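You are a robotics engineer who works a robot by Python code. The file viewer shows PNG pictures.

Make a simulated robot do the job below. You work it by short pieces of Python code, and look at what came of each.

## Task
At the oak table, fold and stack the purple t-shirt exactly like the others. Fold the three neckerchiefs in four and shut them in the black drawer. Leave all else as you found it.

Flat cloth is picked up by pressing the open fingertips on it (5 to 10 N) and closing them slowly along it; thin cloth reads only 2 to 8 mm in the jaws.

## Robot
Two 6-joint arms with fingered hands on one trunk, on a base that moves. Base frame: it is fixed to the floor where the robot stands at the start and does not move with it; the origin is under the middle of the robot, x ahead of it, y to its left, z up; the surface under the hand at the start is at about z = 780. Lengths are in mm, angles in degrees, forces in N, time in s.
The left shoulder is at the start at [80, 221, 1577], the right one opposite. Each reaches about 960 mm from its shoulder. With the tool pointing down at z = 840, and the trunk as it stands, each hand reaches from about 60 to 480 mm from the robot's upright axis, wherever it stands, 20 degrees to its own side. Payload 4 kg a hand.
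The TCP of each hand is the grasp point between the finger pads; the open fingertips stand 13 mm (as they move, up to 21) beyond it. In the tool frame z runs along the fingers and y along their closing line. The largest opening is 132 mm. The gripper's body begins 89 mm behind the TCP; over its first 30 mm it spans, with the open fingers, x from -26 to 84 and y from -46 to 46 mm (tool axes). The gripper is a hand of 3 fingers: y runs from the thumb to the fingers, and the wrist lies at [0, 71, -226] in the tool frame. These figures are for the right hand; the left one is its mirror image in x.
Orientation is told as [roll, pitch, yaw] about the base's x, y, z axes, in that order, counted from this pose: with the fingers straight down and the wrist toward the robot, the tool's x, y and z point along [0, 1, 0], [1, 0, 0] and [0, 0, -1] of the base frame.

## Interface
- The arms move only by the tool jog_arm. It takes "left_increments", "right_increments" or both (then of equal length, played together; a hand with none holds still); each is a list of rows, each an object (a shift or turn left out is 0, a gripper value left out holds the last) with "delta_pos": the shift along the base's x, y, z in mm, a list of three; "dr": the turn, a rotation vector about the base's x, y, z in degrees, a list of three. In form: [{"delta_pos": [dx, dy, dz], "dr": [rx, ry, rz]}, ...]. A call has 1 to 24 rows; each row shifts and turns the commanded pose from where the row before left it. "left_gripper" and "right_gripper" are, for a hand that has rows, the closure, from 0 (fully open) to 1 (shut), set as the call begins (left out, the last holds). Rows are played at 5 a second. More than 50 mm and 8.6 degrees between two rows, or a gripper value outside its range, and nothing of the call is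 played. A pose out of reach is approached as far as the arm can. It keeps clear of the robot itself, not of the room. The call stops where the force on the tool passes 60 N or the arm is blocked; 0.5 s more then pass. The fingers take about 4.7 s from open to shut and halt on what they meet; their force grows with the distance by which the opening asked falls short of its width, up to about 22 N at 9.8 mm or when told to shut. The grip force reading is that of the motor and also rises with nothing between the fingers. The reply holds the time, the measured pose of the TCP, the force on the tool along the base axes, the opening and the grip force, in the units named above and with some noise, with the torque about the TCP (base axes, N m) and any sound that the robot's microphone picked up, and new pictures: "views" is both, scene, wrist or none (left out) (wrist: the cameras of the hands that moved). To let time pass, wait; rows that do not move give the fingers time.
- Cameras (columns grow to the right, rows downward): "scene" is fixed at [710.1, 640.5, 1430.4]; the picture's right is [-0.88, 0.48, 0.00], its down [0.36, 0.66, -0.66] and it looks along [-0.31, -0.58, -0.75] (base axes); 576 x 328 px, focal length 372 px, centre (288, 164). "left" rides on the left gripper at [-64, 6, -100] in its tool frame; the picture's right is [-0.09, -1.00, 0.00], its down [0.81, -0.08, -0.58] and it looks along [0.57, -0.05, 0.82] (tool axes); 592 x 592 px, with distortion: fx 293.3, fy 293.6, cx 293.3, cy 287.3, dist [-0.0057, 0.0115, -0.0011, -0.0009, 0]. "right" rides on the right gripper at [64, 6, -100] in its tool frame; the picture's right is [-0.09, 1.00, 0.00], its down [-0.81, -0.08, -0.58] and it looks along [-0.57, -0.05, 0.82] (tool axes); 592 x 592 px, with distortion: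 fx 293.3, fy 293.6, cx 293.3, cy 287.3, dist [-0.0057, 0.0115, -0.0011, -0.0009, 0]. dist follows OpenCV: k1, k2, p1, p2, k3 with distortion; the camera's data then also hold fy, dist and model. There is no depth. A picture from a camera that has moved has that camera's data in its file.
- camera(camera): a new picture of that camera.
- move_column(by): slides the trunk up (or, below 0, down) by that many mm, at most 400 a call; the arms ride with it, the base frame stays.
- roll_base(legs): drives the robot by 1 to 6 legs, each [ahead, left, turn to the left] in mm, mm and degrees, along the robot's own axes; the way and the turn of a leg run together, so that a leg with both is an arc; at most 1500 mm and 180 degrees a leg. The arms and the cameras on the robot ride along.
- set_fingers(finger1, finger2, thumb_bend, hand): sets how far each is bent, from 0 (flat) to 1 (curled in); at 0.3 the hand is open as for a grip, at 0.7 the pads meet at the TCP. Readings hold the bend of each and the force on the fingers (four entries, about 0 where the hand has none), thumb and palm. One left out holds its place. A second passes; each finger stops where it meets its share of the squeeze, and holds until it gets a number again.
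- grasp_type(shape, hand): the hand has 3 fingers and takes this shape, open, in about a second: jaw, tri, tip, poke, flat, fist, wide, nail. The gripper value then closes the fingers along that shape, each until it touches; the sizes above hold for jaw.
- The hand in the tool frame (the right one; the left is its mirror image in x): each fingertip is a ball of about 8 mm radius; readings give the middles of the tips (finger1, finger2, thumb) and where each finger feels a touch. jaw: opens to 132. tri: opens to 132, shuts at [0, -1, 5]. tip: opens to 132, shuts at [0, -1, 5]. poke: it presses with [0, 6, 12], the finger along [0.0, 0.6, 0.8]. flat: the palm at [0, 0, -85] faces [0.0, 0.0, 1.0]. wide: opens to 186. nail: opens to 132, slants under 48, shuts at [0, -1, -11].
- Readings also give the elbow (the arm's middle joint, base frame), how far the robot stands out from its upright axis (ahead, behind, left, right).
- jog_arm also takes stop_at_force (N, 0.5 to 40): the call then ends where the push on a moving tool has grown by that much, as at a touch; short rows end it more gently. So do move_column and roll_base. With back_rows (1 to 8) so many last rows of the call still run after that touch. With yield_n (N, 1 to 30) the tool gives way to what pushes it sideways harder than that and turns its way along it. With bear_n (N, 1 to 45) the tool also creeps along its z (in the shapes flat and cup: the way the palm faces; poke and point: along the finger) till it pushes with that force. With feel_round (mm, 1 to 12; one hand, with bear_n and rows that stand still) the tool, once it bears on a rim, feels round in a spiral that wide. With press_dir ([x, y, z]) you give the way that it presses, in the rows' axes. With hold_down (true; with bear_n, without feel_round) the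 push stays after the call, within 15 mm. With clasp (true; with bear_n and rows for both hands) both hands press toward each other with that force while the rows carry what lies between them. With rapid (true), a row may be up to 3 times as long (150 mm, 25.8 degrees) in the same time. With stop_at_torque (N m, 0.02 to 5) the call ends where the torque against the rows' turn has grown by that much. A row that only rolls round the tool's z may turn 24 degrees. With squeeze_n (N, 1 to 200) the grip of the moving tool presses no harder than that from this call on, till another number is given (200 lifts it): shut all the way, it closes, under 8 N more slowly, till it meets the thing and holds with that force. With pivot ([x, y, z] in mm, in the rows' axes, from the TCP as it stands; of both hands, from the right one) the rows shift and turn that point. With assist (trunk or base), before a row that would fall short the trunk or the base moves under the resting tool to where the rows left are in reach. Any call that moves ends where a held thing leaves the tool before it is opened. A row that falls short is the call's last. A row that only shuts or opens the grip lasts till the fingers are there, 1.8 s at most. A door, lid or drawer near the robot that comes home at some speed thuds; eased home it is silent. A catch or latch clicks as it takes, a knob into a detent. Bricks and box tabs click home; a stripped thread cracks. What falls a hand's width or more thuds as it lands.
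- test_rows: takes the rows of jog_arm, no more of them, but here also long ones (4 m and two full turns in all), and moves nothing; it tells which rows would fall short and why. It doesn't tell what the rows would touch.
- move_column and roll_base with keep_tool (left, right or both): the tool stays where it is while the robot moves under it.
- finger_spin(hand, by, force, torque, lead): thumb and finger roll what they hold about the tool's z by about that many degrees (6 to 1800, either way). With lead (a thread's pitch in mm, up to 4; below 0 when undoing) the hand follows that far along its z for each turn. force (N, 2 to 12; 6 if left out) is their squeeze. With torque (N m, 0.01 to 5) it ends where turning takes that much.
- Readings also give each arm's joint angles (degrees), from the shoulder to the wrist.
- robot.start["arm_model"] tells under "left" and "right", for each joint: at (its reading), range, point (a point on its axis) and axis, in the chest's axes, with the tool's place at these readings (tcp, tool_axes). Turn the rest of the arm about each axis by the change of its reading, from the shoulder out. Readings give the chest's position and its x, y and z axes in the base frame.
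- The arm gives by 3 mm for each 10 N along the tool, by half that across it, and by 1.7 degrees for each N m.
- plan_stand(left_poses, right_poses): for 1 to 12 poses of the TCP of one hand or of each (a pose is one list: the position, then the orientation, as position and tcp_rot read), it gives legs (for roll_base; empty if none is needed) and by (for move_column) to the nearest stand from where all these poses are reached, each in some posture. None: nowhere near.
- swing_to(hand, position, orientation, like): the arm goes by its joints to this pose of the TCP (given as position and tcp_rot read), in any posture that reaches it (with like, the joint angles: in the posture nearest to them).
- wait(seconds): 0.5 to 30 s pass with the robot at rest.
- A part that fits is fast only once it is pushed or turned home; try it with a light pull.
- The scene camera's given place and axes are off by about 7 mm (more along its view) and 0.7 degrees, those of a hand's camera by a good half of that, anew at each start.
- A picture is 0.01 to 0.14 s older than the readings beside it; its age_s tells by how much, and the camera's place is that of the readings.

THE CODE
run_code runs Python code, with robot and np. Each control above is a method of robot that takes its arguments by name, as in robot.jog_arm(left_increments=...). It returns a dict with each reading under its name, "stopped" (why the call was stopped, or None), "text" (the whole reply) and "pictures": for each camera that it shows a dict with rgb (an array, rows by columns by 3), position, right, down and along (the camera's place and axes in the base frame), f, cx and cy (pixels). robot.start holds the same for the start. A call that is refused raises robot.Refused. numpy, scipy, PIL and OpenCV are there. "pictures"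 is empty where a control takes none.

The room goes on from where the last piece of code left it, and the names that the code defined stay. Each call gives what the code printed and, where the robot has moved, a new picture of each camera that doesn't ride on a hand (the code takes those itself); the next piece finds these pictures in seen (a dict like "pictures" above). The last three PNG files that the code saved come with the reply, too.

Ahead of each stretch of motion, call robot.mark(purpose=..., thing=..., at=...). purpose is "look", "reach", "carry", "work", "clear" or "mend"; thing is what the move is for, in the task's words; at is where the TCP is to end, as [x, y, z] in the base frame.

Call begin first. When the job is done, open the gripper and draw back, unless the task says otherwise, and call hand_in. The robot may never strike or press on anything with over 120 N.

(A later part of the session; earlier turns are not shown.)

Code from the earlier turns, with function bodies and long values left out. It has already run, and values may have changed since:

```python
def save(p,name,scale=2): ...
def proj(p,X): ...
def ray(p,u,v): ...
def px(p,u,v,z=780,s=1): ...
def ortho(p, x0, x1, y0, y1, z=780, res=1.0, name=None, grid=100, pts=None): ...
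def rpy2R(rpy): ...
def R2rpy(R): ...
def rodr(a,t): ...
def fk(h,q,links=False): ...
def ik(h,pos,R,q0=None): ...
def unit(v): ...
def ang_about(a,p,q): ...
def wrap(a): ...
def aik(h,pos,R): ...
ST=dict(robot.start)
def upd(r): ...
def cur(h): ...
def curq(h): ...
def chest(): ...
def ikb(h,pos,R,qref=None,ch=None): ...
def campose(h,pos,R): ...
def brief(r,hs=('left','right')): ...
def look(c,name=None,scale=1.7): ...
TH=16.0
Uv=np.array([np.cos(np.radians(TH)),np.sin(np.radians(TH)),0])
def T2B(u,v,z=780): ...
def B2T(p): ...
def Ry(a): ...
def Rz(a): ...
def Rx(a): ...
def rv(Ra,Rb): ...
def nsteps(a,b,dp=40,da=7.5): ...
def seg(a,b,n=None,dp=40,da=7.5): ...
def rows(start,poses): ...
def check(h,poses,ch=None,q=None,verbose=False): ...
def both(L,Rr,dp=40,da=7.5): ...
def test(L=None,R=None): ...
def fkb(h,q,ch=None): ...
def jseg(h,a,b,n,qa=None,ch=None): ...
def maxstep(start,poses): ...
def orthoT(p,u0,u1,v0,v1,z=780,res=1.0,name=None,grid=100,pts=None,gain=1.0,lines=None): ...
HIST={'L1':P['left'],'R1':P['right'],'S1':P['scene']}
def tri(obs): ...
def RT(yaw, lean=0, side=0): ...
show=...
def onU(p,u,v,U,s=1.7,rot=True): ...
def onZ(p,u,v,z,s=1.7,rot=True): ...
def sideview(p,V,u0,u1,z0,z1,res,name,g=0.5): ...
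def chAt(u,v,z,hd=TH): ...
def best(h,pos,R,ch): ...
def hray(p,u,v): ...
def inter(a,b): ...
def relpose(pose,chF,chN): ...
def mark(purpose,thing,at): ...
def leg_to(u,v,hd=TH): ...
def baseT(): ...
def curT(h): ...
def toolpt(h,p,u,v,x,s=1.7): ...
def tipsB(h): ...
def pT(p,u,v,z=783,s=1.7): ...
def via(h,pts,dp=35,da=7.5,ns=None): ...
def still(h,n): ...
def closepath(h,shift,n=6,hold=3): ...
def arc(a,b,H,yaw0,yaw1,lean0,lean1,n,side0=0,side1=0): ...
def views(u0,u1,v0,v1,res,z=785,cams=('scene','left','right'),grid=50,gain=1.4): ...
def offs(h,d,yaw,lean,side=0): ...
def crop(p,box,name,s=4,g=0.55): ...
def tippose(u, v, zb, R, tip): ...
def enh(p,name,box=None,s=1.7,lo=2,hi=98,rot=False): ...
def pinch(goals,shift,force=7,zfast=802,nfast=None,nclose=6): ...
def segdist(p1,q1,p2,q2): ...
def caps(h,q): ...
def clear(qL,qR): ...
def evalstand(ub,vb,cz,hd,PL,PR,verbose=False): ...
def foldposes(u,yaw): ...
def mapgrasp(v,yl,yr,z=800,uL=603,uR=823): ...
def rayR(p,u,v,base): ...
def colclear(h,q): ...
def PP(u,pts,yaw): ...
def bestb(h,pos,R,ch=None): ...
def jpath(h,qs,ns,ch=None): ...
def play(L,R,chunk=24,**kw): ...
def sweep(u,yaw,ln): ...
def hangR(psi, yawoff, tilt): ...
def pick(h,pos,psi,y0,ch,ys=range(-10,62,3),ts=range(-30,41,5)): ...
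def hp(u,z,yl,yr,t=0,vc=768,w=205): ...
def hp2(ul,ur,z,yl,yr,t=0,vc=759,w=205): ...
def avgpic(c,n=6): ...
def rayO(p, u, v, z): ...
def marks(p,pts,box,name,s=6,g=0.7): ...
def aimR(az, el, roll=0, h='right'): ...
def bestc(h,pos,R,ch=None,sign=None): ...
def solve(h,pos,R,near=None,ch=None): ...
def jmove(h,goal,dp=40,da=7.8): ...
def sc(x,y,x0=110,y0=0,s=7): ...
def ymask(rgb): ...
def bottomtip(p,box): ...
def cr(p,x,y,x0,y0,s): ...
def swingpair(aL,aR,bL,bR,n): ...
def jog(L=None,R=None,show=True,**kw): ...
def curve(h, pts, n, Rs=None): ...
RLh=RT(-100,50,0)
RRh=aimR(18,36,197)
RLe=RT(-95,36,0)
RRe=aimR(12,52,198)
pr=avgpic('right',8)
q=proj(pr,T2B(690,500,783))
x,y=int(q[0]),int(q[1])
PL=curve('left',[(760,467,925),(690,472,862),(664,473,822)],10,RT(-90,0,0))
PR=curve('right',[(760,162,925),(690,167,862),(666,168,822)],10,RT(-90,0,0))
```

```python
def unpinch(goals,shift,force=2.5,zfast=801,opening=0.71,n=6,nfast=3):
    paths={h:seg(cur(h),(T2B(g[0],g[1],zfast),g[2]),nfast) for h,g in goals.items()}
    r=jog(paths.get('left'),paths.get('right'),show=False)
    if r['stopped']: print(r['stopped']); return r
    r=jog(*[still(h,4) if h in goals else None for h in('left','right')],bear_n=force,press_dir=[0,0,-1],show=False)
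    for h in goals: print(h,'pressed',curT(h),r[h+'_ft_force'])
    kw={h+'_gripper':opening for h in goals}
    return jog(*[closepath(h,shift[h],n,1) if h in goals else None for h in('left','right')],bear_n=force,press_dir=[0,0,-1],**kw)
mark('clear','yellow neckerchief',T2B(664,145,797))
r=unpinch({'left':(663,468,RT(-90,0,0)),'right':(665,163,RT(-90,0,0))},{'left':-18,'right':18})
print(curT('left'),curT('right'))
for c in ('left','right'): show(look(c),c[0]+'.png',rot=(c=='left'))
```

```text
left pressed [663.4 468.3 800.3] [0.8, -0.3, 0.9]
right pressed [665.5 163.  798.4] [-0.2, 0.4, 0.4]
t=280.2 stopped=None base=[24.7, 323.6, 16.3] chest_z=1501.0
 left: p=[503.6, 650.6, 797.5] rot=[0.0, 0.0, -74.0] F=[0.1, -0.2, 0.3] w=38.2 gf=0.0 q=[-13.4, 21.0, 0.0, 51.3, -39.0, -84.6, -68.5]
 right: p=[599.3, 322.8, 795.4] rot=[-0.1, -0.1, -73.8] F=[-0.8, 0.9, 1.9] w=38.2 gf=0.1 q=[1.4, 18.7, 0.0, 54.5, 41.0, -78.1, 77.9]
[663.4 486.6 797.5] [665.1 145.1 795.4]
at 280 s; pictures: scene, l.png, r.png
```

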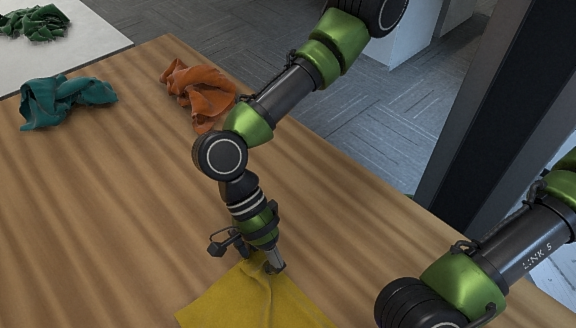

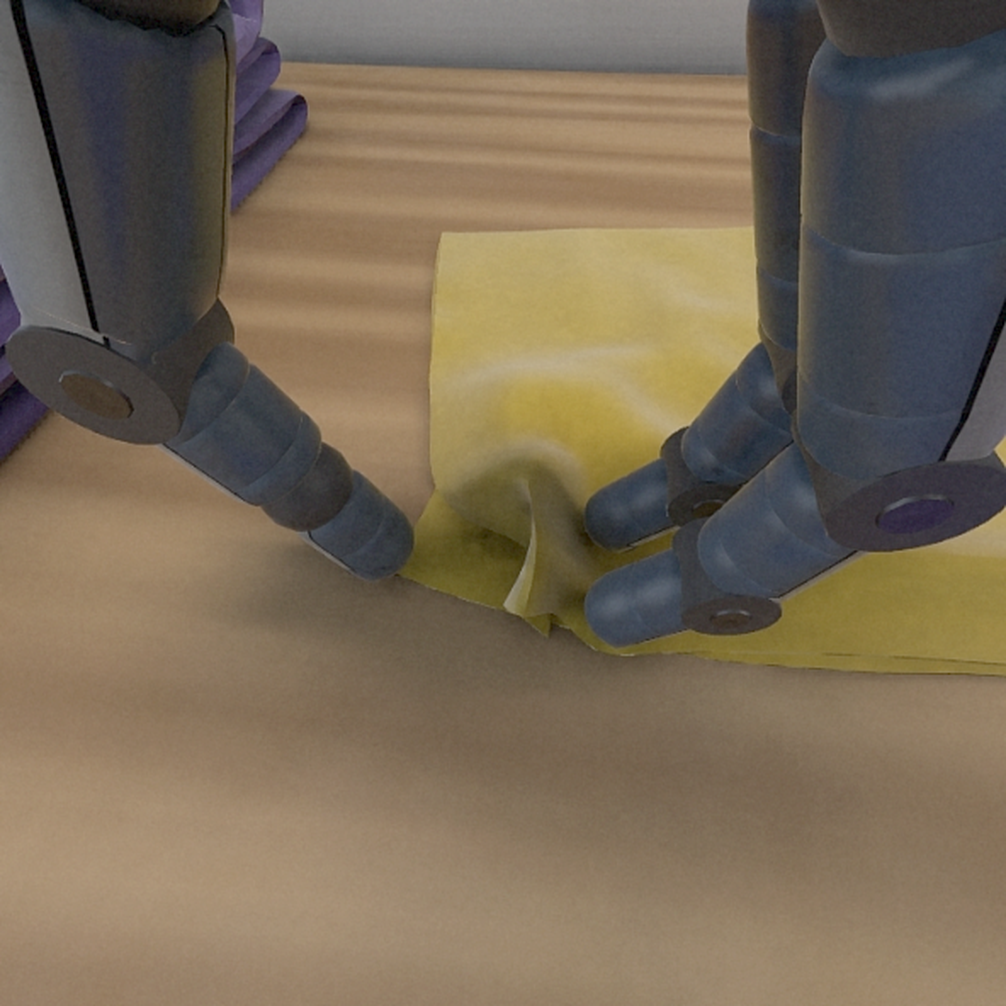

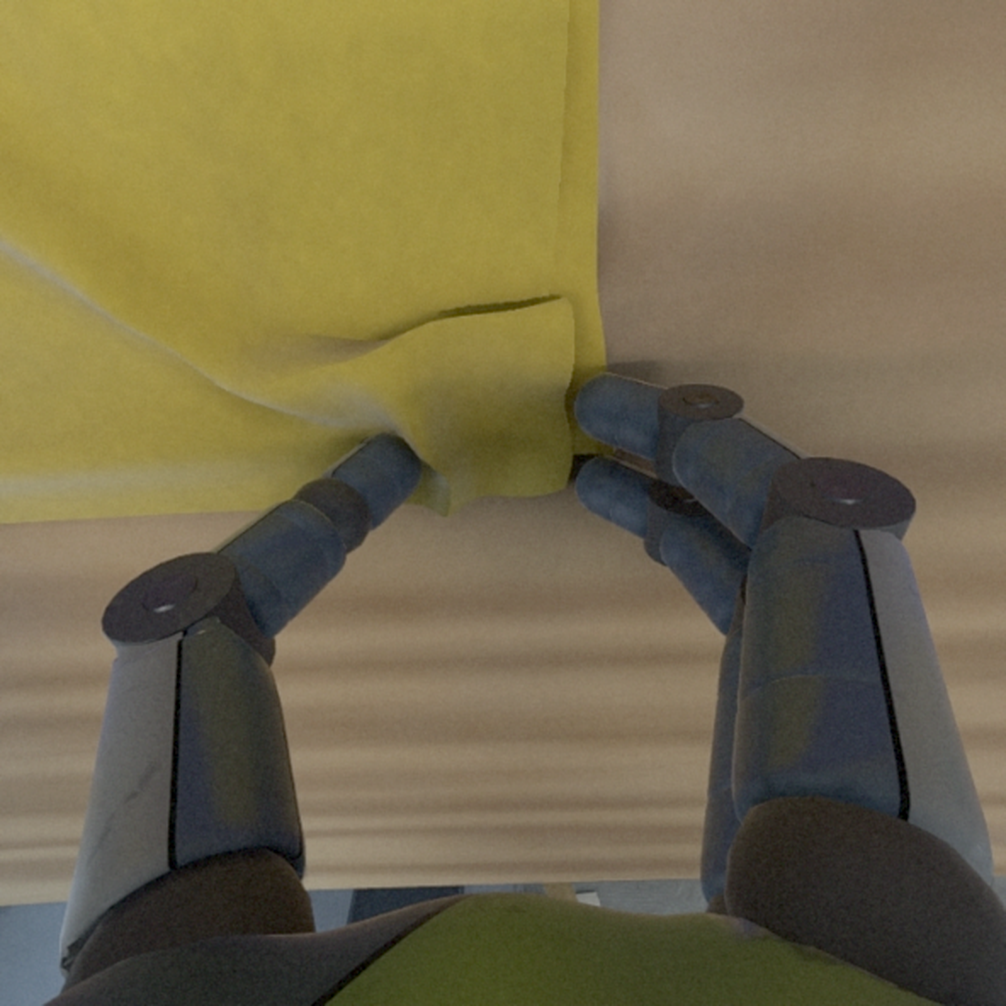

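```python
PL=curve('left',[(662,487,830),(600,480,960)],7,RT(-100,10,-10))
PR=curve('right',[(664,145,830),(620,140,960)],7,RT(-90,15,0))
print(check('left',PL),check('right',PR))
mark('clear','yellow neckerchief',PR[-1][0])
r=jog(PL,PR)
views(580,920,60,580,0.5,z=785,cams=('left','right'))
show(HIST['R2'],'d.png',rot=False)
ps=look('scene')
for x,y in [(501,222),(576,208),(520,262),(560,300),(576,310)]: print(pT(ps,x,y,0,1))
```

```text
(np.float64(18.5), np.float64(9.4), array([-12.,  -1., 108., -33., -97., -90.])) (np.float64(23.5), np.float64(8.4), array([  2.,  -1., 106.,  41., -92.,  88.]))
t=282.3 stopped=None base=[24.7, 323.6, 16.3] chest_z=1500.9
 left: p=[444.7, 626.8, 960.4] rot=[11.6, -8.2, -83.7] F=[0.1, 0.9, -0.1] w=38.2 gf=0.1 q=[-12.3, -1.6, 0.0, 108.8, -32.6, -96.9, -89.6]
 right: p=[558.0, 305.6, 959.5] rot=[15.4, -0.1, -73.9] F=[-1.6, 0.1, -1.1] w=37.4 gf=0.1 q=[2.6, -1.5, 0.0, 106.7, 40.5, -91.4, 87.9]
[-458.   447.1    0. ]
[-778.9  656.8    0. ]
[-325.8  589.5    0. ]
[-278.2  765.5    0. ]
[-281.6  822.6    0. ]
at 282 s; pictures: scene, o_left.png, o_right.png, d.png
```

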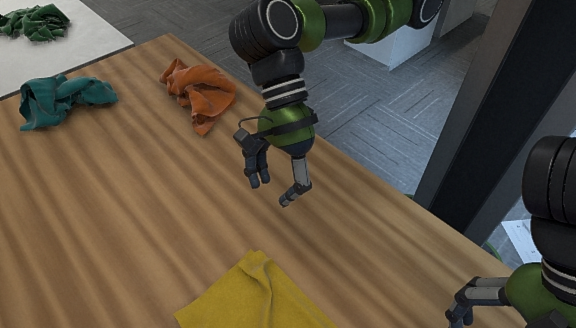

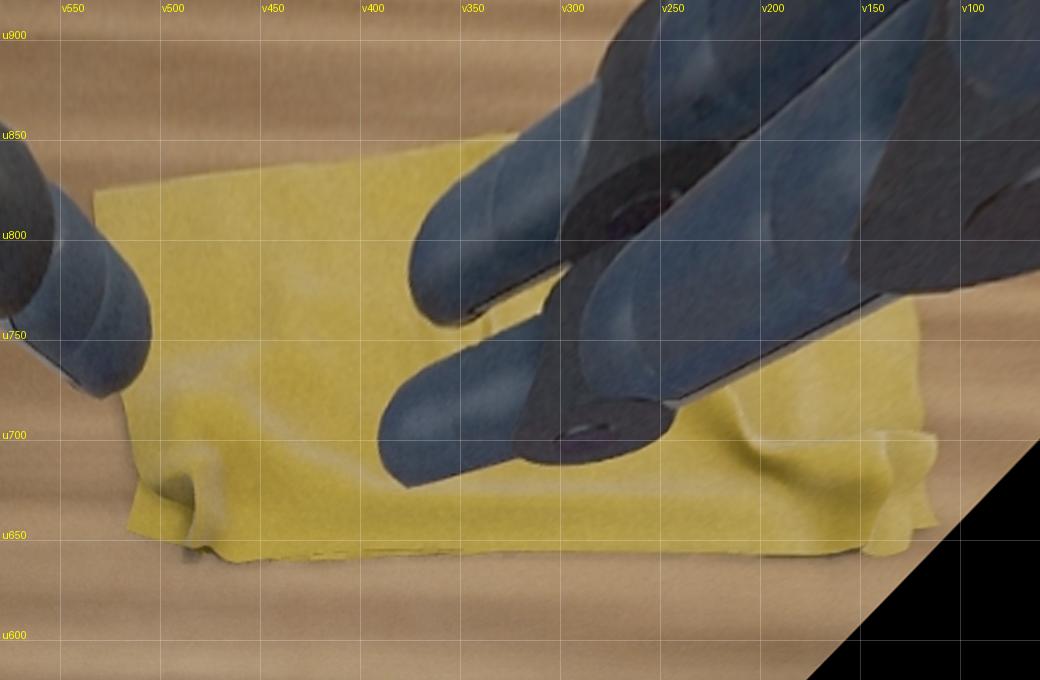

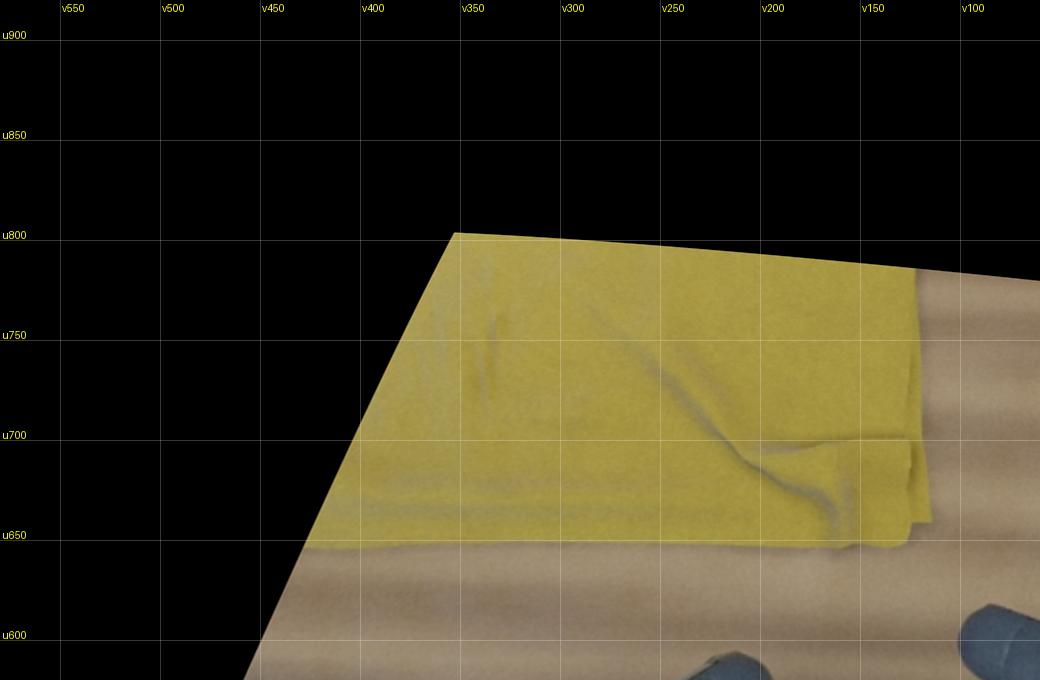

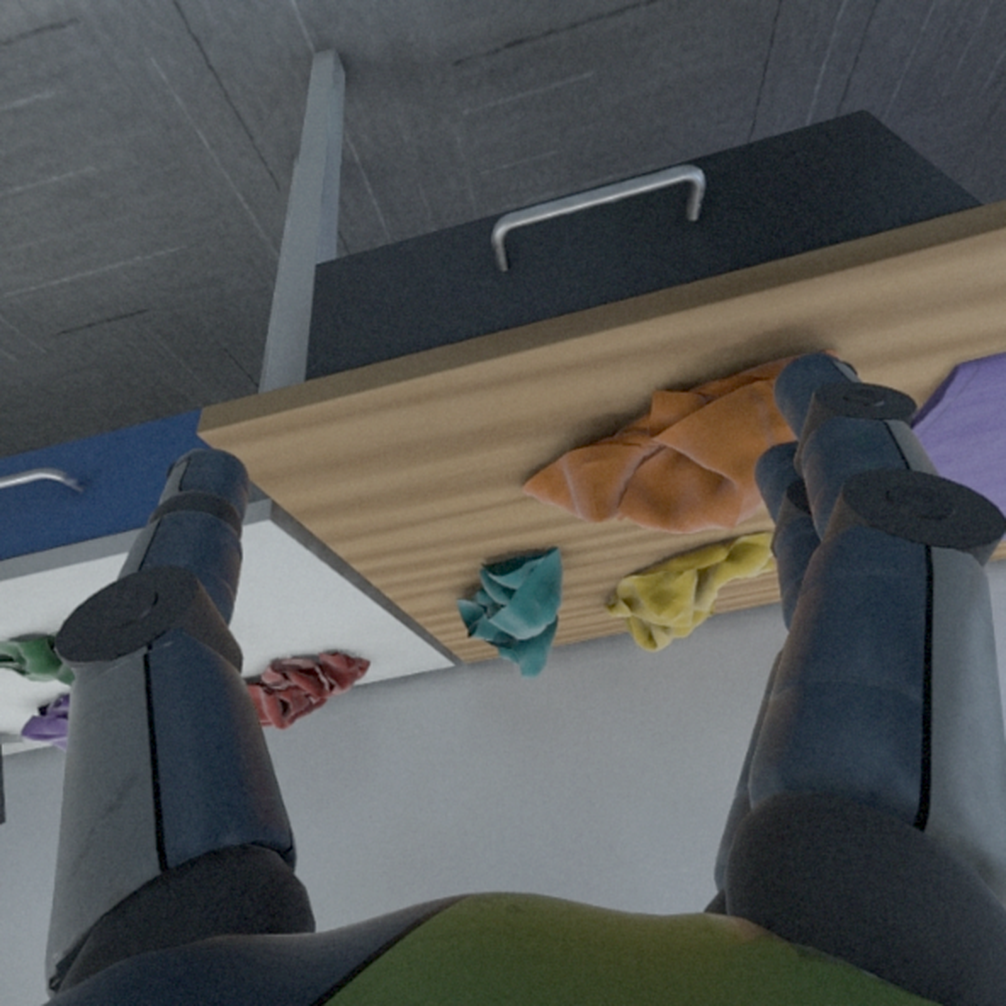

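```python
res=[]
for cz in (1300,1360,1420,1480):
  for hd in (0,-15,-30):
    for ub in (-400,-320,-240):
      for vb in (-260,-180,-100):
        ch=chAt(ub,vb,cz,TH+hd)
        for yaw in (0,180):
          for lean in (55,70,85):
            R=RT(yaw,lean,0)
            qs=[best('right',T2B(u,-392,680),R,ch) for u in (310,130,-50)]
            m=min(x[1] for x in qs)
            if m>0: res.append((round(m),cz,hd,ub,vb,yaw,lean,round(min(colclear('right',x[0]) for x in qs)),[np.round(x[0]).astype(int).tolist() for x in qs[::2]]))
res.sort(key=lambda t:-t[0])
for cz in (1300,1360,1420,1480):
    for r_ in [x for x in res if x[1]==cz][:5]: print(r_)
print('--- lay')
res=[]
for cz in (1300,1360,1420,1480):
  for hd in (0,-15,-30,-45):
    for ub in (-320,-240,-160):
      for vb in (-260,-180,-100,-20):
        PLs=[(T2B(u,-310,z),RT(-180,l,0)) for u,z,l in [(290,900,10),(270,830,10),(80,660,20)]]
        PRs=[(T2B(u,-475,z),RT(-180,l,0)) for u,z,l in [(290,900,10),(270,830,10),(80,660,20)]]
        ch=chAt(ub,vb,cz,TH+hd)
        qL=[best('left',*p,ch) for p in PLs]; qR=[best('right',*p,ch) for p in PRs]
        if min(x[1] for x in qL+qR)<0: continue
        res.append((round(min(x[1] for x in qL+qR)),cz,hd,ub,vb,round(min(clear(a[0],b[0]) for a,b in zip(qL,qR))),np.round(qL[-1][0]).astype(int).tolist(),np.round(qR[-1][0]).astype(int).tolist(),round(qR[0][0][5])))
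res.sort(key=lambda t:-t[0])
for cz in (1300,1360,1420,1480):
    for r_ in [x for x in res if x[1]==cz and x[7][5]>0 and x[8]>0][:5]: print(r_)
```

```text
(37, 1300, -15, -400, -260, 0, 70, 102, [[-26, 27, 41, -9, -39, 17], [-51, -29, 103, -22, -51, 46]])
(37, 1300, -15, -400, -100, 0, 55, 35, [[-9, 32, 42, 2, -58, -7], [3, -28, 110, 5, -68, -19]])
(37, 1300, -30, -320, -260, 0, 55, 110, [[-41, 28, 47, -3, -61, 12], [-61, -28, 110, -8, -70, 33]])
(36, 1300, -15, -400, -260, 0, 55, 129, [[-26, 34, 38, -3, -57, 12], [-44, -25, 109, -8, -70, 31]])
(36, 1300, -15, -400, -180, 0, 55, 96, [[-17, 31, 43, -1, -59, 2], [-21, -29, 111, -2, -67, 7]])
(35, 1360, 0, -400, -260, 0, 55, 89, [[-10, 25, 42, -3, -52, 12], [-35, -31, 101, -10, -58, 39]])
(35, 1360, 0, -400, -260, 0, 70, 69, [[-11, 21, 40, -11, -32, 19], [-47, -31, 93, -32, -45, 67]])
(35, 1360, -15, -320, -260, 0, 55, 78, [[-27, 21, 49, -4, -55, 14], [-59, -31, 101, -12, -60, 49]])
(34, 1360, 0, -400, -100, 0, 55, -41, [[9, 24, 43, 3, -53, -10], [30, -32, 101, 9, -57, -34]])
(33, 1360, 0, -400, -100, 0, 70, -30, [[9, 20, 41, 9, -32, -16], [42, -33, 93, 30, -42, -62]])
(33, 1420, 0, -320, -260, 0, 55, 61, [[-12, 15, 46, -4, -46, 15], [-63, -33, 90, -17, -52, 73]])
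(32, 1420, 0, -320, -100, 0, 55, 4, [[10, 14, 47, 4, -46, -12], [59, -34, 90, 17, -50, -69]])
(30, 1420, -30, -240, -180, 0, 55, 72, [[-32, 23, 32, -1, -41, 3], [-42, -34, 90, -5, -42, 16]])
(29, 1420, -15, -240, -100, 0, 55, -19, [[-6, 10, 53, 3, -48, -10], [53, -37, 91, 18, -50, -79]])
(28, 1420, 0, -240, -180, 0, 85, 28, [[-2, 1, 42, 32, 2, -31], [4, -38, 60, -7, 23, 4]])
(27, 1480, 0, -240, -180, 0, 55, 0, [[-1, 7, 44, -1, -36, 2], [11, -39, 75, 8, -22, -19]])
(26, 1480, 0, -240, -180, 0, 70, 25, [[-1, 10, 28, -5, -8, 7], [5, -35, 59, -24, 6, 20]])
(23, 1480, 0, -240, -100, 0, 55, 25, [[13, 9, 42, 6, -36, -17], [-64, -43, 74, -30, -28, 90]])
(22, 1480, 0, -240, -260, 0, 55, 8, [[-15, 9, 41, -7, -36, 20], [68, -44, 74, 31, -28, -95]])
(21, 1480, 0, -240, -100, 0, 70, 42, [[15, 13, 23, 47, -10, -59], [-42, -37, 58, -96, -20, 135]])
--- lay
(20, 1300, 0, -240, -20, -55, [-80, 27, 46, -63, -73, -80], [68, -18, 100, 61, -67, 94], 152)
(19, 1300, 0, -160, -20, -84, [-88, 25, 49, -61, -81, -77], [86, -21, 102, 61, -83, 84], 148)
(19, 1300, -15, -160, -20, -61, [-80, 19, 58, -60, -88, -77], [56, -21, 102, 61, -70, 92], 153)
(18, 1300, -45, -320, -20, 11, [-39, 3, 80, -61, -81, -87], [-11, 9, 73, 51, -39, 117], 154)
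(17, 1300, 0, -320, -20, -24, [-71, 33, 36, -66, -64, -80], [53, -12, 95, 58, -55, 104], 155)
(24, 1360, -15, -160, -20, -43, [-80, 26, 36, -61, -80, -63], [56, -18, 89, 65, -65, 82], 148)
(23, 1360, -45, -320, -20, 15, [-39, 6, 65, -63, -76, -77], [-11, 13, 56, 66, -32, 99], 149)
(21, 1360, -30, -160, -20, -24, [-71, 17, 50, -58, -88, -65], [29, -14, 86, 65, -55, 89], 151)
(21, 1360, -45, -240, -20, 4, [-51, 6, 65, -60, -86, -71], [-3, 2, 71, 64, -40, 99], 151)
(21, 1360, -45, -160, -20, -12, [-62, 9, 62, -56, -94, -65], [6, -7, 80, 65, -48, 94], 151)
(26, 1420, -45, -160, -20, 0, [-62, 17, 38, -56, -86, -52], [6, -2, 63, 75, -44, 79], 146)
(25, 1420, -45, -240, -20, 13, [-51, 13, 44, -62, -79, -59], [-3, 8, 51, 80, -36, 78], 147)
(19, 1420, 0, -160, -100, -33, [-88, 26, 24, -67, -70, -54], [85, -23, 81, 66, -70, 64], 147)
(18, 1420, -15, -160, -100, -9, [-81, 17, 39, -62, -78, -57], [47, -23, 81, 74, -53, 71], 154)
(17, 1420, -45, -320, -100, 15, [-37, -1, 63, -66, -70, -68], [-20, 13, 45, 90, -21, 77], 155)
(20, 1480, -45, -160, -100, 15, [-66, 14, 28, -55, -81, -40], [-5, -2, 51, 97, -34, 59], 152)
(19, 1480, -45, -240, -100, 15, [-52, 9, 36, -63, -74, -47], [-14, 10, 34, 112, -28, 49], 153)
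(7, 1480, -15, -160, -180, 15, [-82, 13, 31, -64, -73, -45], [25, -23, 67, 103, -35, 51], 165)
(7, 1480, -45, -160, -180, 15, [-72, -1, 49, -50, -88, -41], [-22, -9, 57, 115, -22, 51], 165)
(5, 1480, -30, -160, -180, 15, [-77, 5, 41, -57, -81, -45], [-5, -17, 64, 115, -24, 49], 167)
at 282 s; pictures: none, as the robot has not moved
```

```python
res=[]
for cz in (1360,1400):
  for hd in (0,-10,-20,-30,-40):
    for ub in (-340,-300,-260,-220):
      for vb in (-240,-200,-160,-120):
        ch=chAt(ub,vb,cz,TH+hd)
        for lean in (68,):
            R=RT(0,lean,0)
            qs=[best('right',T2B(u,-392,677),R,ch) for u in (320,230,130,30,-60)]
            m=min(x[1] for x in qs)
            if m>0: res.append((round(m),cz,hd,ub,vb,lean,round(min(colclear('right',x[0]) for x in qs)),max(round(x[0][4]) for x in qs),[np.round(x[0]).astype(int).tolist() for x in qs[::4]]))
res=[x for x in res if x[6]>40]
res.sort(key=lambda t:-min(t[0],-t[7]))
for r_ in res[:12]: print(r_)
p=HIST['R2']; print(B2T(p['position']))
for nm,(x,y) in {'postR':(505,270),'postL':(692,218),'frontBR':(316,264),'frontBL':(863,110)}.items():
    d=ray(p,(x+.5)/1.7-.5,(y+.5)/1.7-.5); o=B2T(p['position']); dT=Rz(-TH)@d
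    print(nm,[np.round(o+dT*(u-o[0])/dT[0]).tolist() for u in (331,337,345)])
```

```text
(31, 1360, -10, -340, -240, 68, 64, -36, [[-20, 18, 44, -8, -36, 16], [-65, -35, 95, -31, -48, 74]])
(31, 1360, -20, -300, -240, 68, 70, -35, [[-31, 19, 44, -9, -35, 16], [-76, -34, 95, -31, -48, 74]])
(30, 1400, 0, -340, -240, 68, 61, -29, [[-10, 16, 40, -9, -29, 17], [-77, -34, 86, -36, -51, 100]])
(29, 1400, -10, -300, -200, 68, 66, -29, [[-16, 15, 42, -5, -29, 10], [-78, -37, 87, -38, -45, 95]])
(28, 1360, 0, -340, -240, 68, 68, -39, [[-10, 10, 57, -7, -39, 14], [-77, -38, 96, -33, -56, 95]])
(28, 1360, -10, -340, -200, 68, 60, -36, [[-15, 17, 46, -4, -36, 8], [-45, -38, 96, -26, -37, 53]])
(28, 1360, -20, -300, -200, 68, 69, -36, [[-25, 17, 46, -4, -36, 8], [-57, -38, 96, -27, -38, 56]])
(28, 1360, -30, -260, -200, 68, 76, -36, [[-35, 18, 46, -4, -36, 8], [-64, -38, 96, -26, -37, 53]])
(28, 1400, 0, -340, -200, 68, 51, -29, [[-4, 15, 42, -4, -29, 7], [-60, -38, 87, -39, -41, 88]])
(27, 1360, -30, -260, -160, 68, 70, -29, [[-30, 17, 47, 0, -36, 0], [-29, -39, 96, 1, -29, -2]])
(27, 1360, -40, -220, -200, 68, 83, -34, [[-44, 17, 46, -3, -36, 6], [-67, -39, 96, -22, -34, 43]])
(27, 1360, -40, -220, -160, 68, 77, -30, [[-38, 17, 47, 1, -36, -2], [-28, -39, 96, 11, -30, -20]])
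[ 103.63253446 -467.57818362 1019.1       ]
postR [[331.0, -462.0, 691.0], [337.0, -461.0, 682.0], [345.0, -461.0, 670.0]]
postL [[331.0, -325.0, 690.0], [337.0, -321.0, 682.0], [345.0, -316.0, 670.0]]
frontBR [[331.0, -614.0, 615.0], [337.0, -618.0, 604.0], [345.0, -623.0, 590.0]]
frontBL [[331.0, -175.0, 621.0], [337.0, -167.0, 611.0], [345.0, -157.0, 597.0]]
at 282 s; pictures: none, as the robot has not moved
```

```python
mark('reach','black drawer',T2B(310,-392,678))
leg=leg_to(-260,-200,TH-30); print(leg)
r=upd(robot.roll_base(legs=[leg])); print(r['stopped'],baseT(),curT('left'),curT('right'))
if not r['stopped']:
    r=upd(robot.move_column(by=-140)); print(r['stopped'],chest()[0],curT('left'),curT('right'))
    gR=(T2B(225,-392,712),RT(0,68,0)); gL=(T2B(215,-170,900),RT(-140,10,-5))
    pr,Q=jmove('right',gR); n=len(pr)
    PL=seg(cur('left'),gL,n)
    print(n,[np.round(B2T(p[0])).tolist() for p in pr[::2]],check('left',PL),check('right',pr))
    print(evalstand(*baseT()[0],chest()[0][2],baseT()[1]-TH,PL,pr))
for c in ('left','right'): show(look(c),c[0]+'.png',rot=(c=='left'))
```

```text
[-234.0, -589.8, -30.3]
None (array([-270., -206.]), -14.9) [ 240.5 -312.9  960.7] [  81.9 -614.4  960. ]
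None [-197.6 -275.6 1361.1] [ 241.1 -312.5  821.7] [  82.6 -613.8  821.3]
20 [[90.0, -612.0, 814.0], [111.0, -608.0, 797.0], [132.0, -600.0, 782.0], [152.0, -588.0, 770.0], [170.0, -572.0, 760.0], [188.0, -551.0, 751.0], [203.0, -524.0, 742.0], [216.0, -492.0, 735.0], [223.0, -455.0, 726.0], [226.0, -414.0, 717.0]] (np.float64(13.0), np.float64(1.4), array([  -2.,  -17.,  134.,  -39.,  -92., -114.])) (np.float64(25.6), np.float64(3.9), array([-38.,   0.,  75.,  -5., -47.,  10.]))
(13, 44, 4)
at 289 s; pictures: scene, l.png, r.png
```

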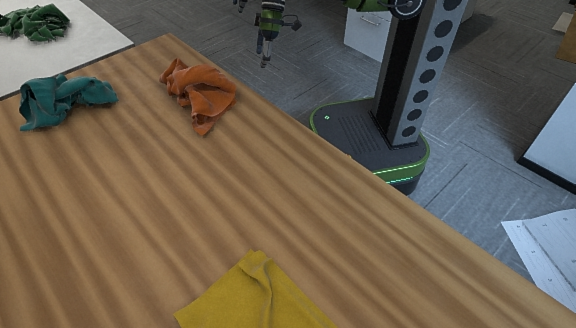

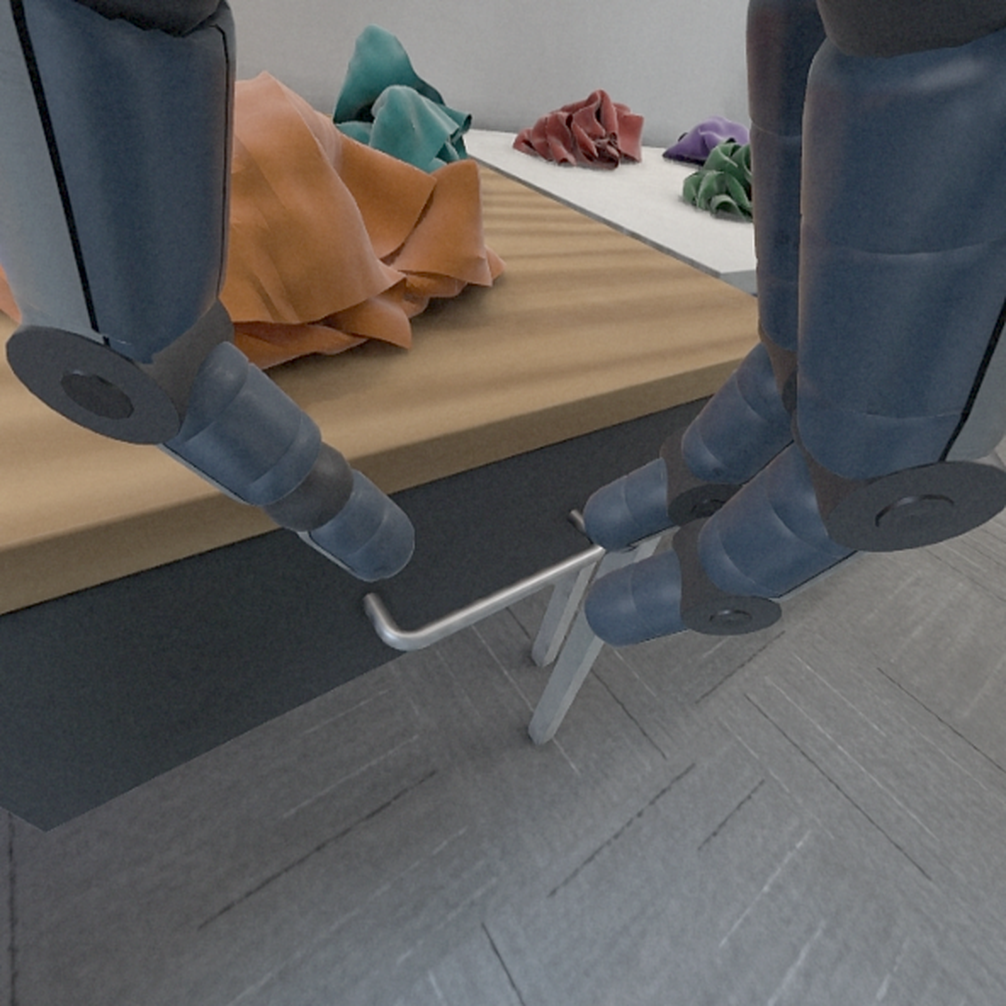

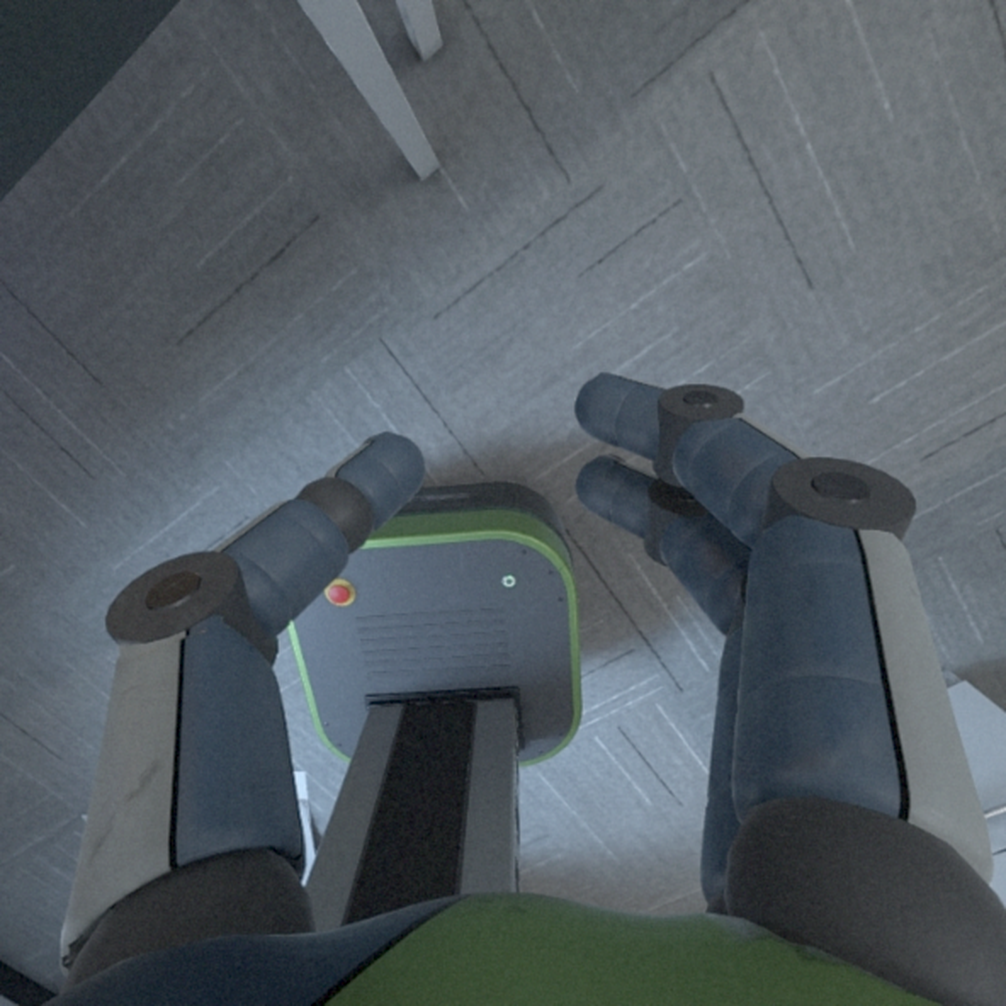

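```python
HIST['Lor']=avgpic('left',6); pl=HIST['Lor']; p=HIST['R2']
def un(x,y): return (1005-x,1005-y)
for nm,a,b in [('postL',(372,598),(692,217)),('bendL',(398,638),(696,174)),('postR',(576,516),(505,267)),('BL',(45,830),(863,110))]:
    X,e=tri([(pl,*un(*a),1.7),(p,*b,1.7)]); print(nm,np.round(B2T(X),1),e)
def onU(p,x,y,u,s=1.7):
    d=ray(p,(x+.5)/s-.5,(y+.5)/s-.5); o=B2T(p['position']); dT=Rz(-TH)@d; return np.round(o+dT*(u-o[0])/dT[0],1)
for u in (300,305,310):
    print(u,onU(pl,*un(500,598),u),onU(pl,*un(500,589),u),onU(pl,*un(500,607),u),onU(p,600,196,u))
print('table edge',[pT(pl,*un(x,y),780) for x,y in [(0,553),(400,445),(740,355)]], onU(pl,*un(0,614),331),onU(pl,*un(700,400),331))
```

```text
postL [ 338.2 -319.5  676.5] [np.float64(1.2), np.float64(1.2)]
bendL [ 308.5 -320.4  676.2] [np.float64(0.6), np.float64(0.6)]
postR [ 330.1 -461.1  685.6] [np.float64(1.6), np.float64(1.6)]
BL [ 350.3 -146.8  582.5] [np.float64(2.6), np.float64(2.6)]
300 [ 300.  -378.8  681.6] [ 300. -377.  691.] [ 300.  -380.6  671.8] [ 300.  -388.9  685.3]
305 [ 305.  -384.   672.1] [ 305.  -382.2  681.9] [ 305.  -386.   661.9] [ 305.  -386.9  676.8]
310 [ 310.  -389.3  662.7] [ 310.  -387.4  672.8] [ 310.  -391.3  651.9] [ 310.  -384.8  668.3]
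table edge [array([ 329.5, -208. ,  780. ]), array([ 331.1, -331.6,  780. ]), array([ 332.6, -579.4,  780. ])] [ 331.  -198.3  755.5] [ 331.  -553.   752.4]
at 289 s; pictures: none, as the robot has not moved
```

```python
gR=(T2B(240,-391,701),RT(0,68,0))
pr,Q=jmove('right',gR,dp=45,da=8.3); n=len(pr)
PL=seg(cur('left'),gL,n-5)+[gL]*5
print(n,evalstand(*baseT()[0],chest()[0][2],baseT()[1]-TH,PL,pr))
mark('reach','black drawer',T2B(312,-391,672))
r=jog(PL,pr)
for c in ('left','right'): show(look(c),c[0]+'.png',rot=(c=='left'))
```

```text
19 (13, 44, 4)
t=293.4 stopped=None base=[-203.0, -273.0, -14.9] chest_z=1361.3
 left: p=[253.5, -103.5, 898.9] rot=[10.4, 4.3, -123.3] F=[0.7, -0.1, -0.7] w=38.2 gf=0.0 q=[-2.1, -17.2, 0.0, 134.5, -39.2, -91.7, -113.2]
 right: p=[338.2, -309.3, 699.8] rot=[0.5, -68.1, 15.4] F=[-3.6, 0.8, -3.1] w=37.4 gf=0.0 q=[-38.5, 2.9, 0.0, 69.6, -4.9, -44.6, 10.4]
at 293 s; pictures: scene, l.png, r.png
```

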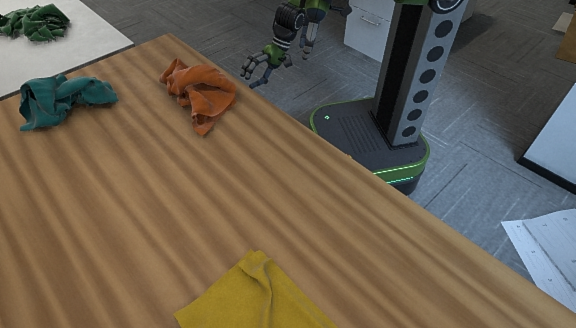

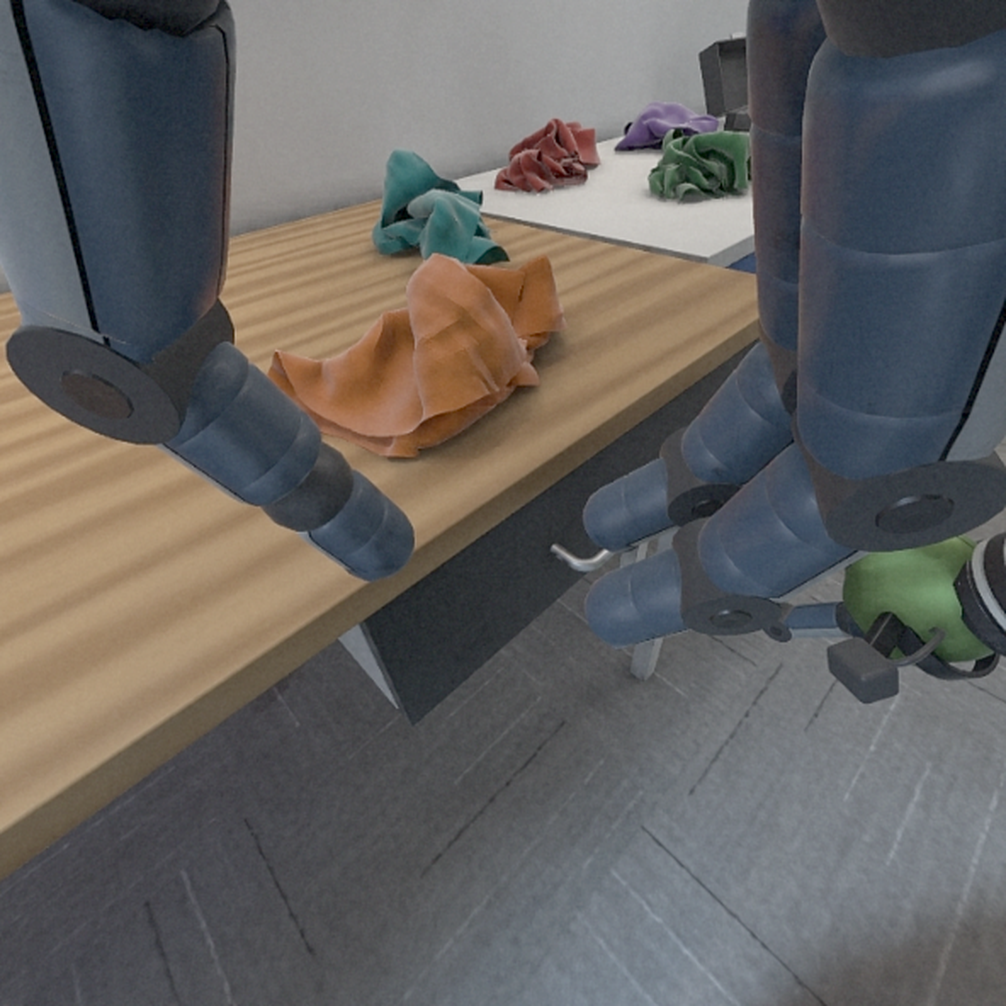

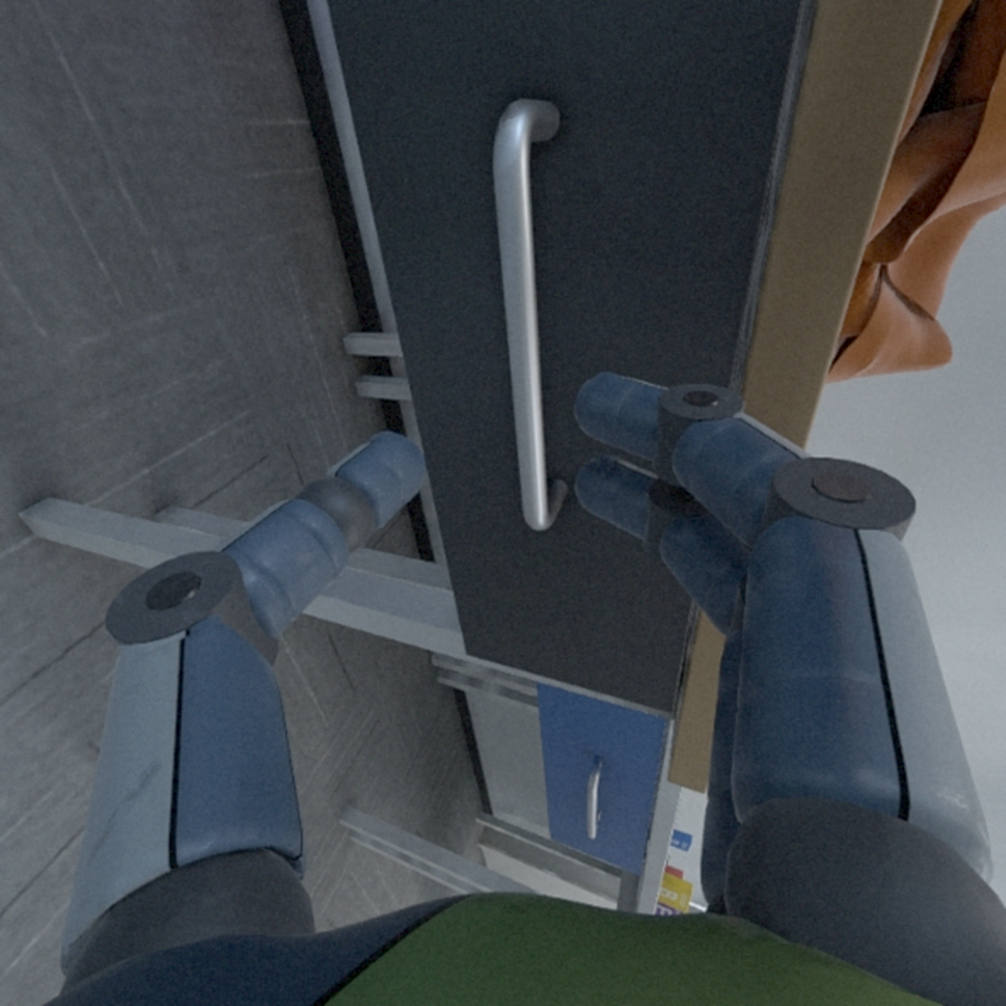

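```python
HIST['Lor2']=avgpic('left',6); HIST['Rh']=avgpic('right',4); prr=HIST['Rh']
for nm,obs in [('postL',[(pl,*un(372,598),1.7),(prr,540,120,1.7),(HIST['Lor2'],*un(556,549),1.7)]),('bendL',[(pl,*un(398,638),1.7),(prr,513,135,1.7)]),('postR',[(pl,*un(576,516),1.7),(prr,558,488,1.7),(p,505,267,1.7)]),('BL',[(pl,*un(45,830),1.7),(HIST['Lor2'],*un(413,724),1.7)])]:
    X,e=tri(obs); print(nm,np.round(B2T(X),1),e)
for u in (300,305,310): print(u,onU(prr,523,330,u),onU(pl,*un(500,598),u))
print(onU(prr,468,653,337),onU(prr,668,716,337))
```

```text
postL [ 332.7 -320.9  682.6] [np.float64(3.2), np.float64(3.0), np.float64(0.8)]
bendL [ 305.5 -322.8  682.9] [np.float64(4.3), np.float64(4.3)]
postR [ 330.  -461.   685.8] [np.float64(1.7), np.float64(0.1), np.float64(1.6)]
BL [ 326.9 -160.6  624.3] [np.float64(0.8), np.float64(0.8)]
300 [ 300.  -377.9  685.6] [ 300.  -378.8  681.6]
305 [ 305.  -379.6  683.7] [ 305.  -384.   672.1]
310 [ 310.  -381.3  681.8] [ 310.  -389.3  662.7]
[ 337.  -621.7  612.9] [ 337.  -628.1  749.5]
at 293 s; pictures: none, as the robot has not moved
```

```python
print(ST['right_fingertips'])
R=RT(0,68,0)
mark('reach','black drawer',T2B(306,-391,682.5))
r=jog(None,via('right',[(T2B(285,-391,690.5),R),(T2B(306,-391,682.5),R)],ns=[3,3]),right_gripper=0.8,show=True)
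r=jog(None,still('right',7),right_gripper=1)
print(curT('right'),r.get('right_touch'),r['right_fingertips'])
show(look('right'),'r.png',rot=False)
```

```text
[[11.6, 27.4, 5.3], [-12.1, 27.2, 6.3], [0.2, -27.9, 4.7]]
t=295.1 stopped=None base=[-203.0, -273.0, -14.9] chest_z=1361.3
 right: p=[401.7, -292.2, 682.4] rot=[-0.1, -67.9, 16.4] F=[-3.8, 0.4, -2.8] w=25.9 gf=0.0 q=[-37.1, 16.6, 0.0, 48.3, -4.8, -37.1, 9.1]
t=297.4 stopped=None base=[-202.9, -272.9, -14.9] chest_z=1361.3
 right: p=[404.1, -291.5, 680.2] rot=[-0.2, -67.7, 16.4] F=[3.8, 2.9, -3.5] w=0.0 gf=22.2 q=[-37.1, 17.1, 0.0, 47.3, -4.8, -36.8, 9.1]
[ 308.1 -391.6  680.2] [[10.0, 3.7, -2.3], [-9.9, 4.0, -2.6], [-0.2, -1.6, -2.8]] [[11.8, 4.8, 2.6], [-11.4, 3.1, 3.7], [0.0, -4.1, 3.8]]
at 297 s; pictures: scene, r.png
```

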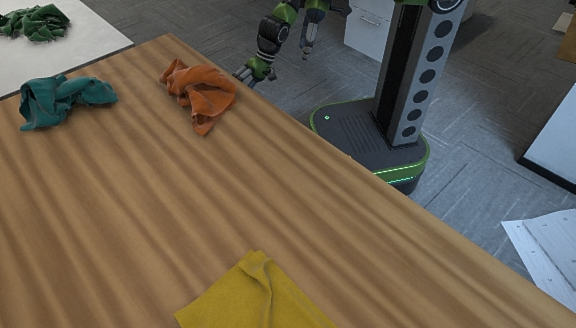

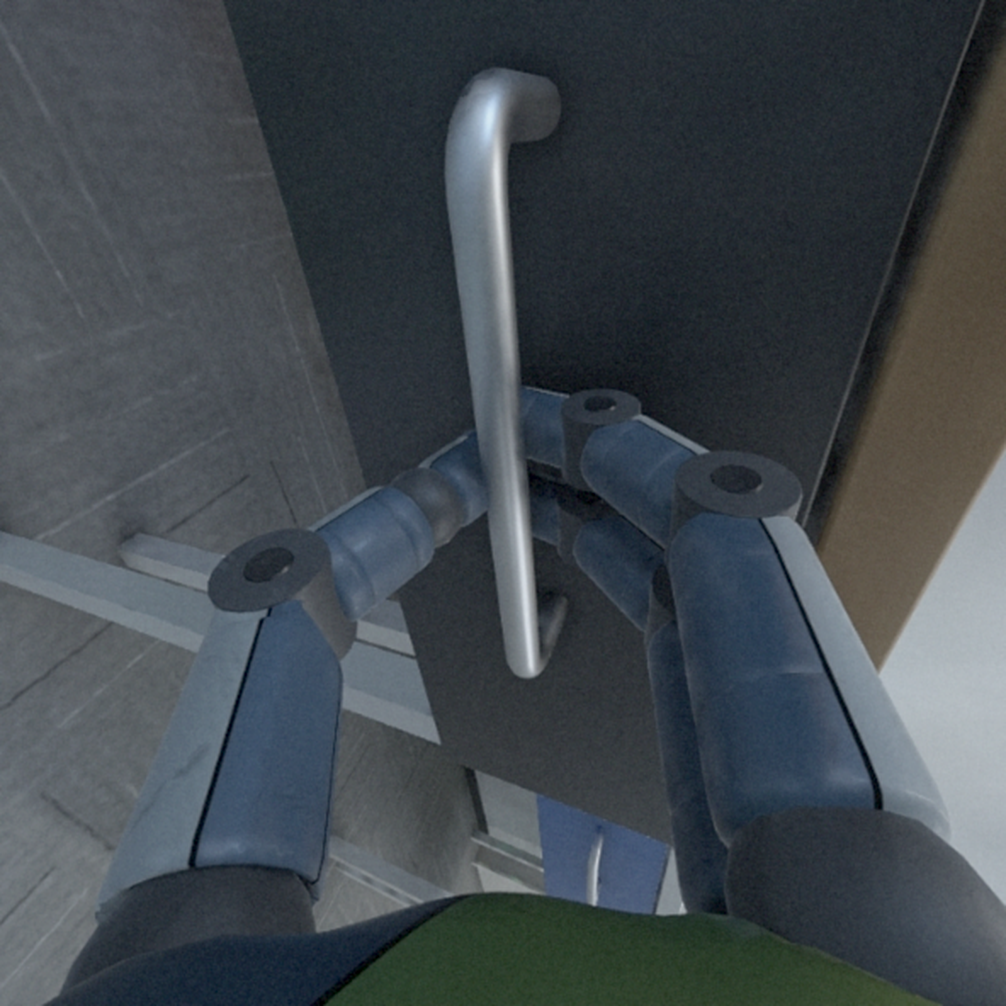

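```python
mark('work','black drawer',T2B(0,-391,680))
T,R=cur('right')
r=jog(None,[(T-Uv*d,R) for d in (4,10,20,35,55,80,110,140)],yield_n=8)
print(curT('right'),r['text'][:600])
for c in ('left','right'): show(look(c),c[0]+'.png',rot=(c=='left'))
```

```text
t=299.7 stopped=None base=[-203.1, -272.9, -14.9] chest_z=1361.3
 right: p=[271.2, -328.4, 680.6] rot=[-0.2, -67.8, 16.5] F=[6.4, 7.0, -6.2] w=0.0 gf=21.6 q=[-40.1, -6.7, 0.0, 76.8, -6.3, -42.6, 12.5]
[ 170.2 -390.4  680.6] time: 299.7
left_position: [254.4, -102.6, 898.3]
left_tcp_rot: [10.4, 4.3, -123.3]
left_ft_force: [-0.1, 0.1, -0.1]
left_wrist_torque: [0.01, -0.03, 0.01]
left_gripper_width: 38.2
left_gripper_force: 0.1
left_shape: jaw
left_bend: [0.58, 0.59, 0.58]
left_finger forces: [0.0, 0.0, 0.0, 0.0, 0.0, 0.1]
left_fingertips: [[-11.4, 27.2, 5.1], [11.6, 27.7, 5.2], [0.3, -28.5, 4.1]]
left_joint angles: [-2.1, -17.2, 0.0, 134.6, -39.2, -91.7, -113.3]
left_elbow: [-138.0, -60.0, 992.0]
right_position: [271.2, -328.4, 680.6]
right_tcp_rot: [-0.2, -67.8, 16.5]
right_ft_force: [6.4, 7.0, -6.2]
right_wrist_t
at 300 s; pictures: scene, l.png, r.png
```

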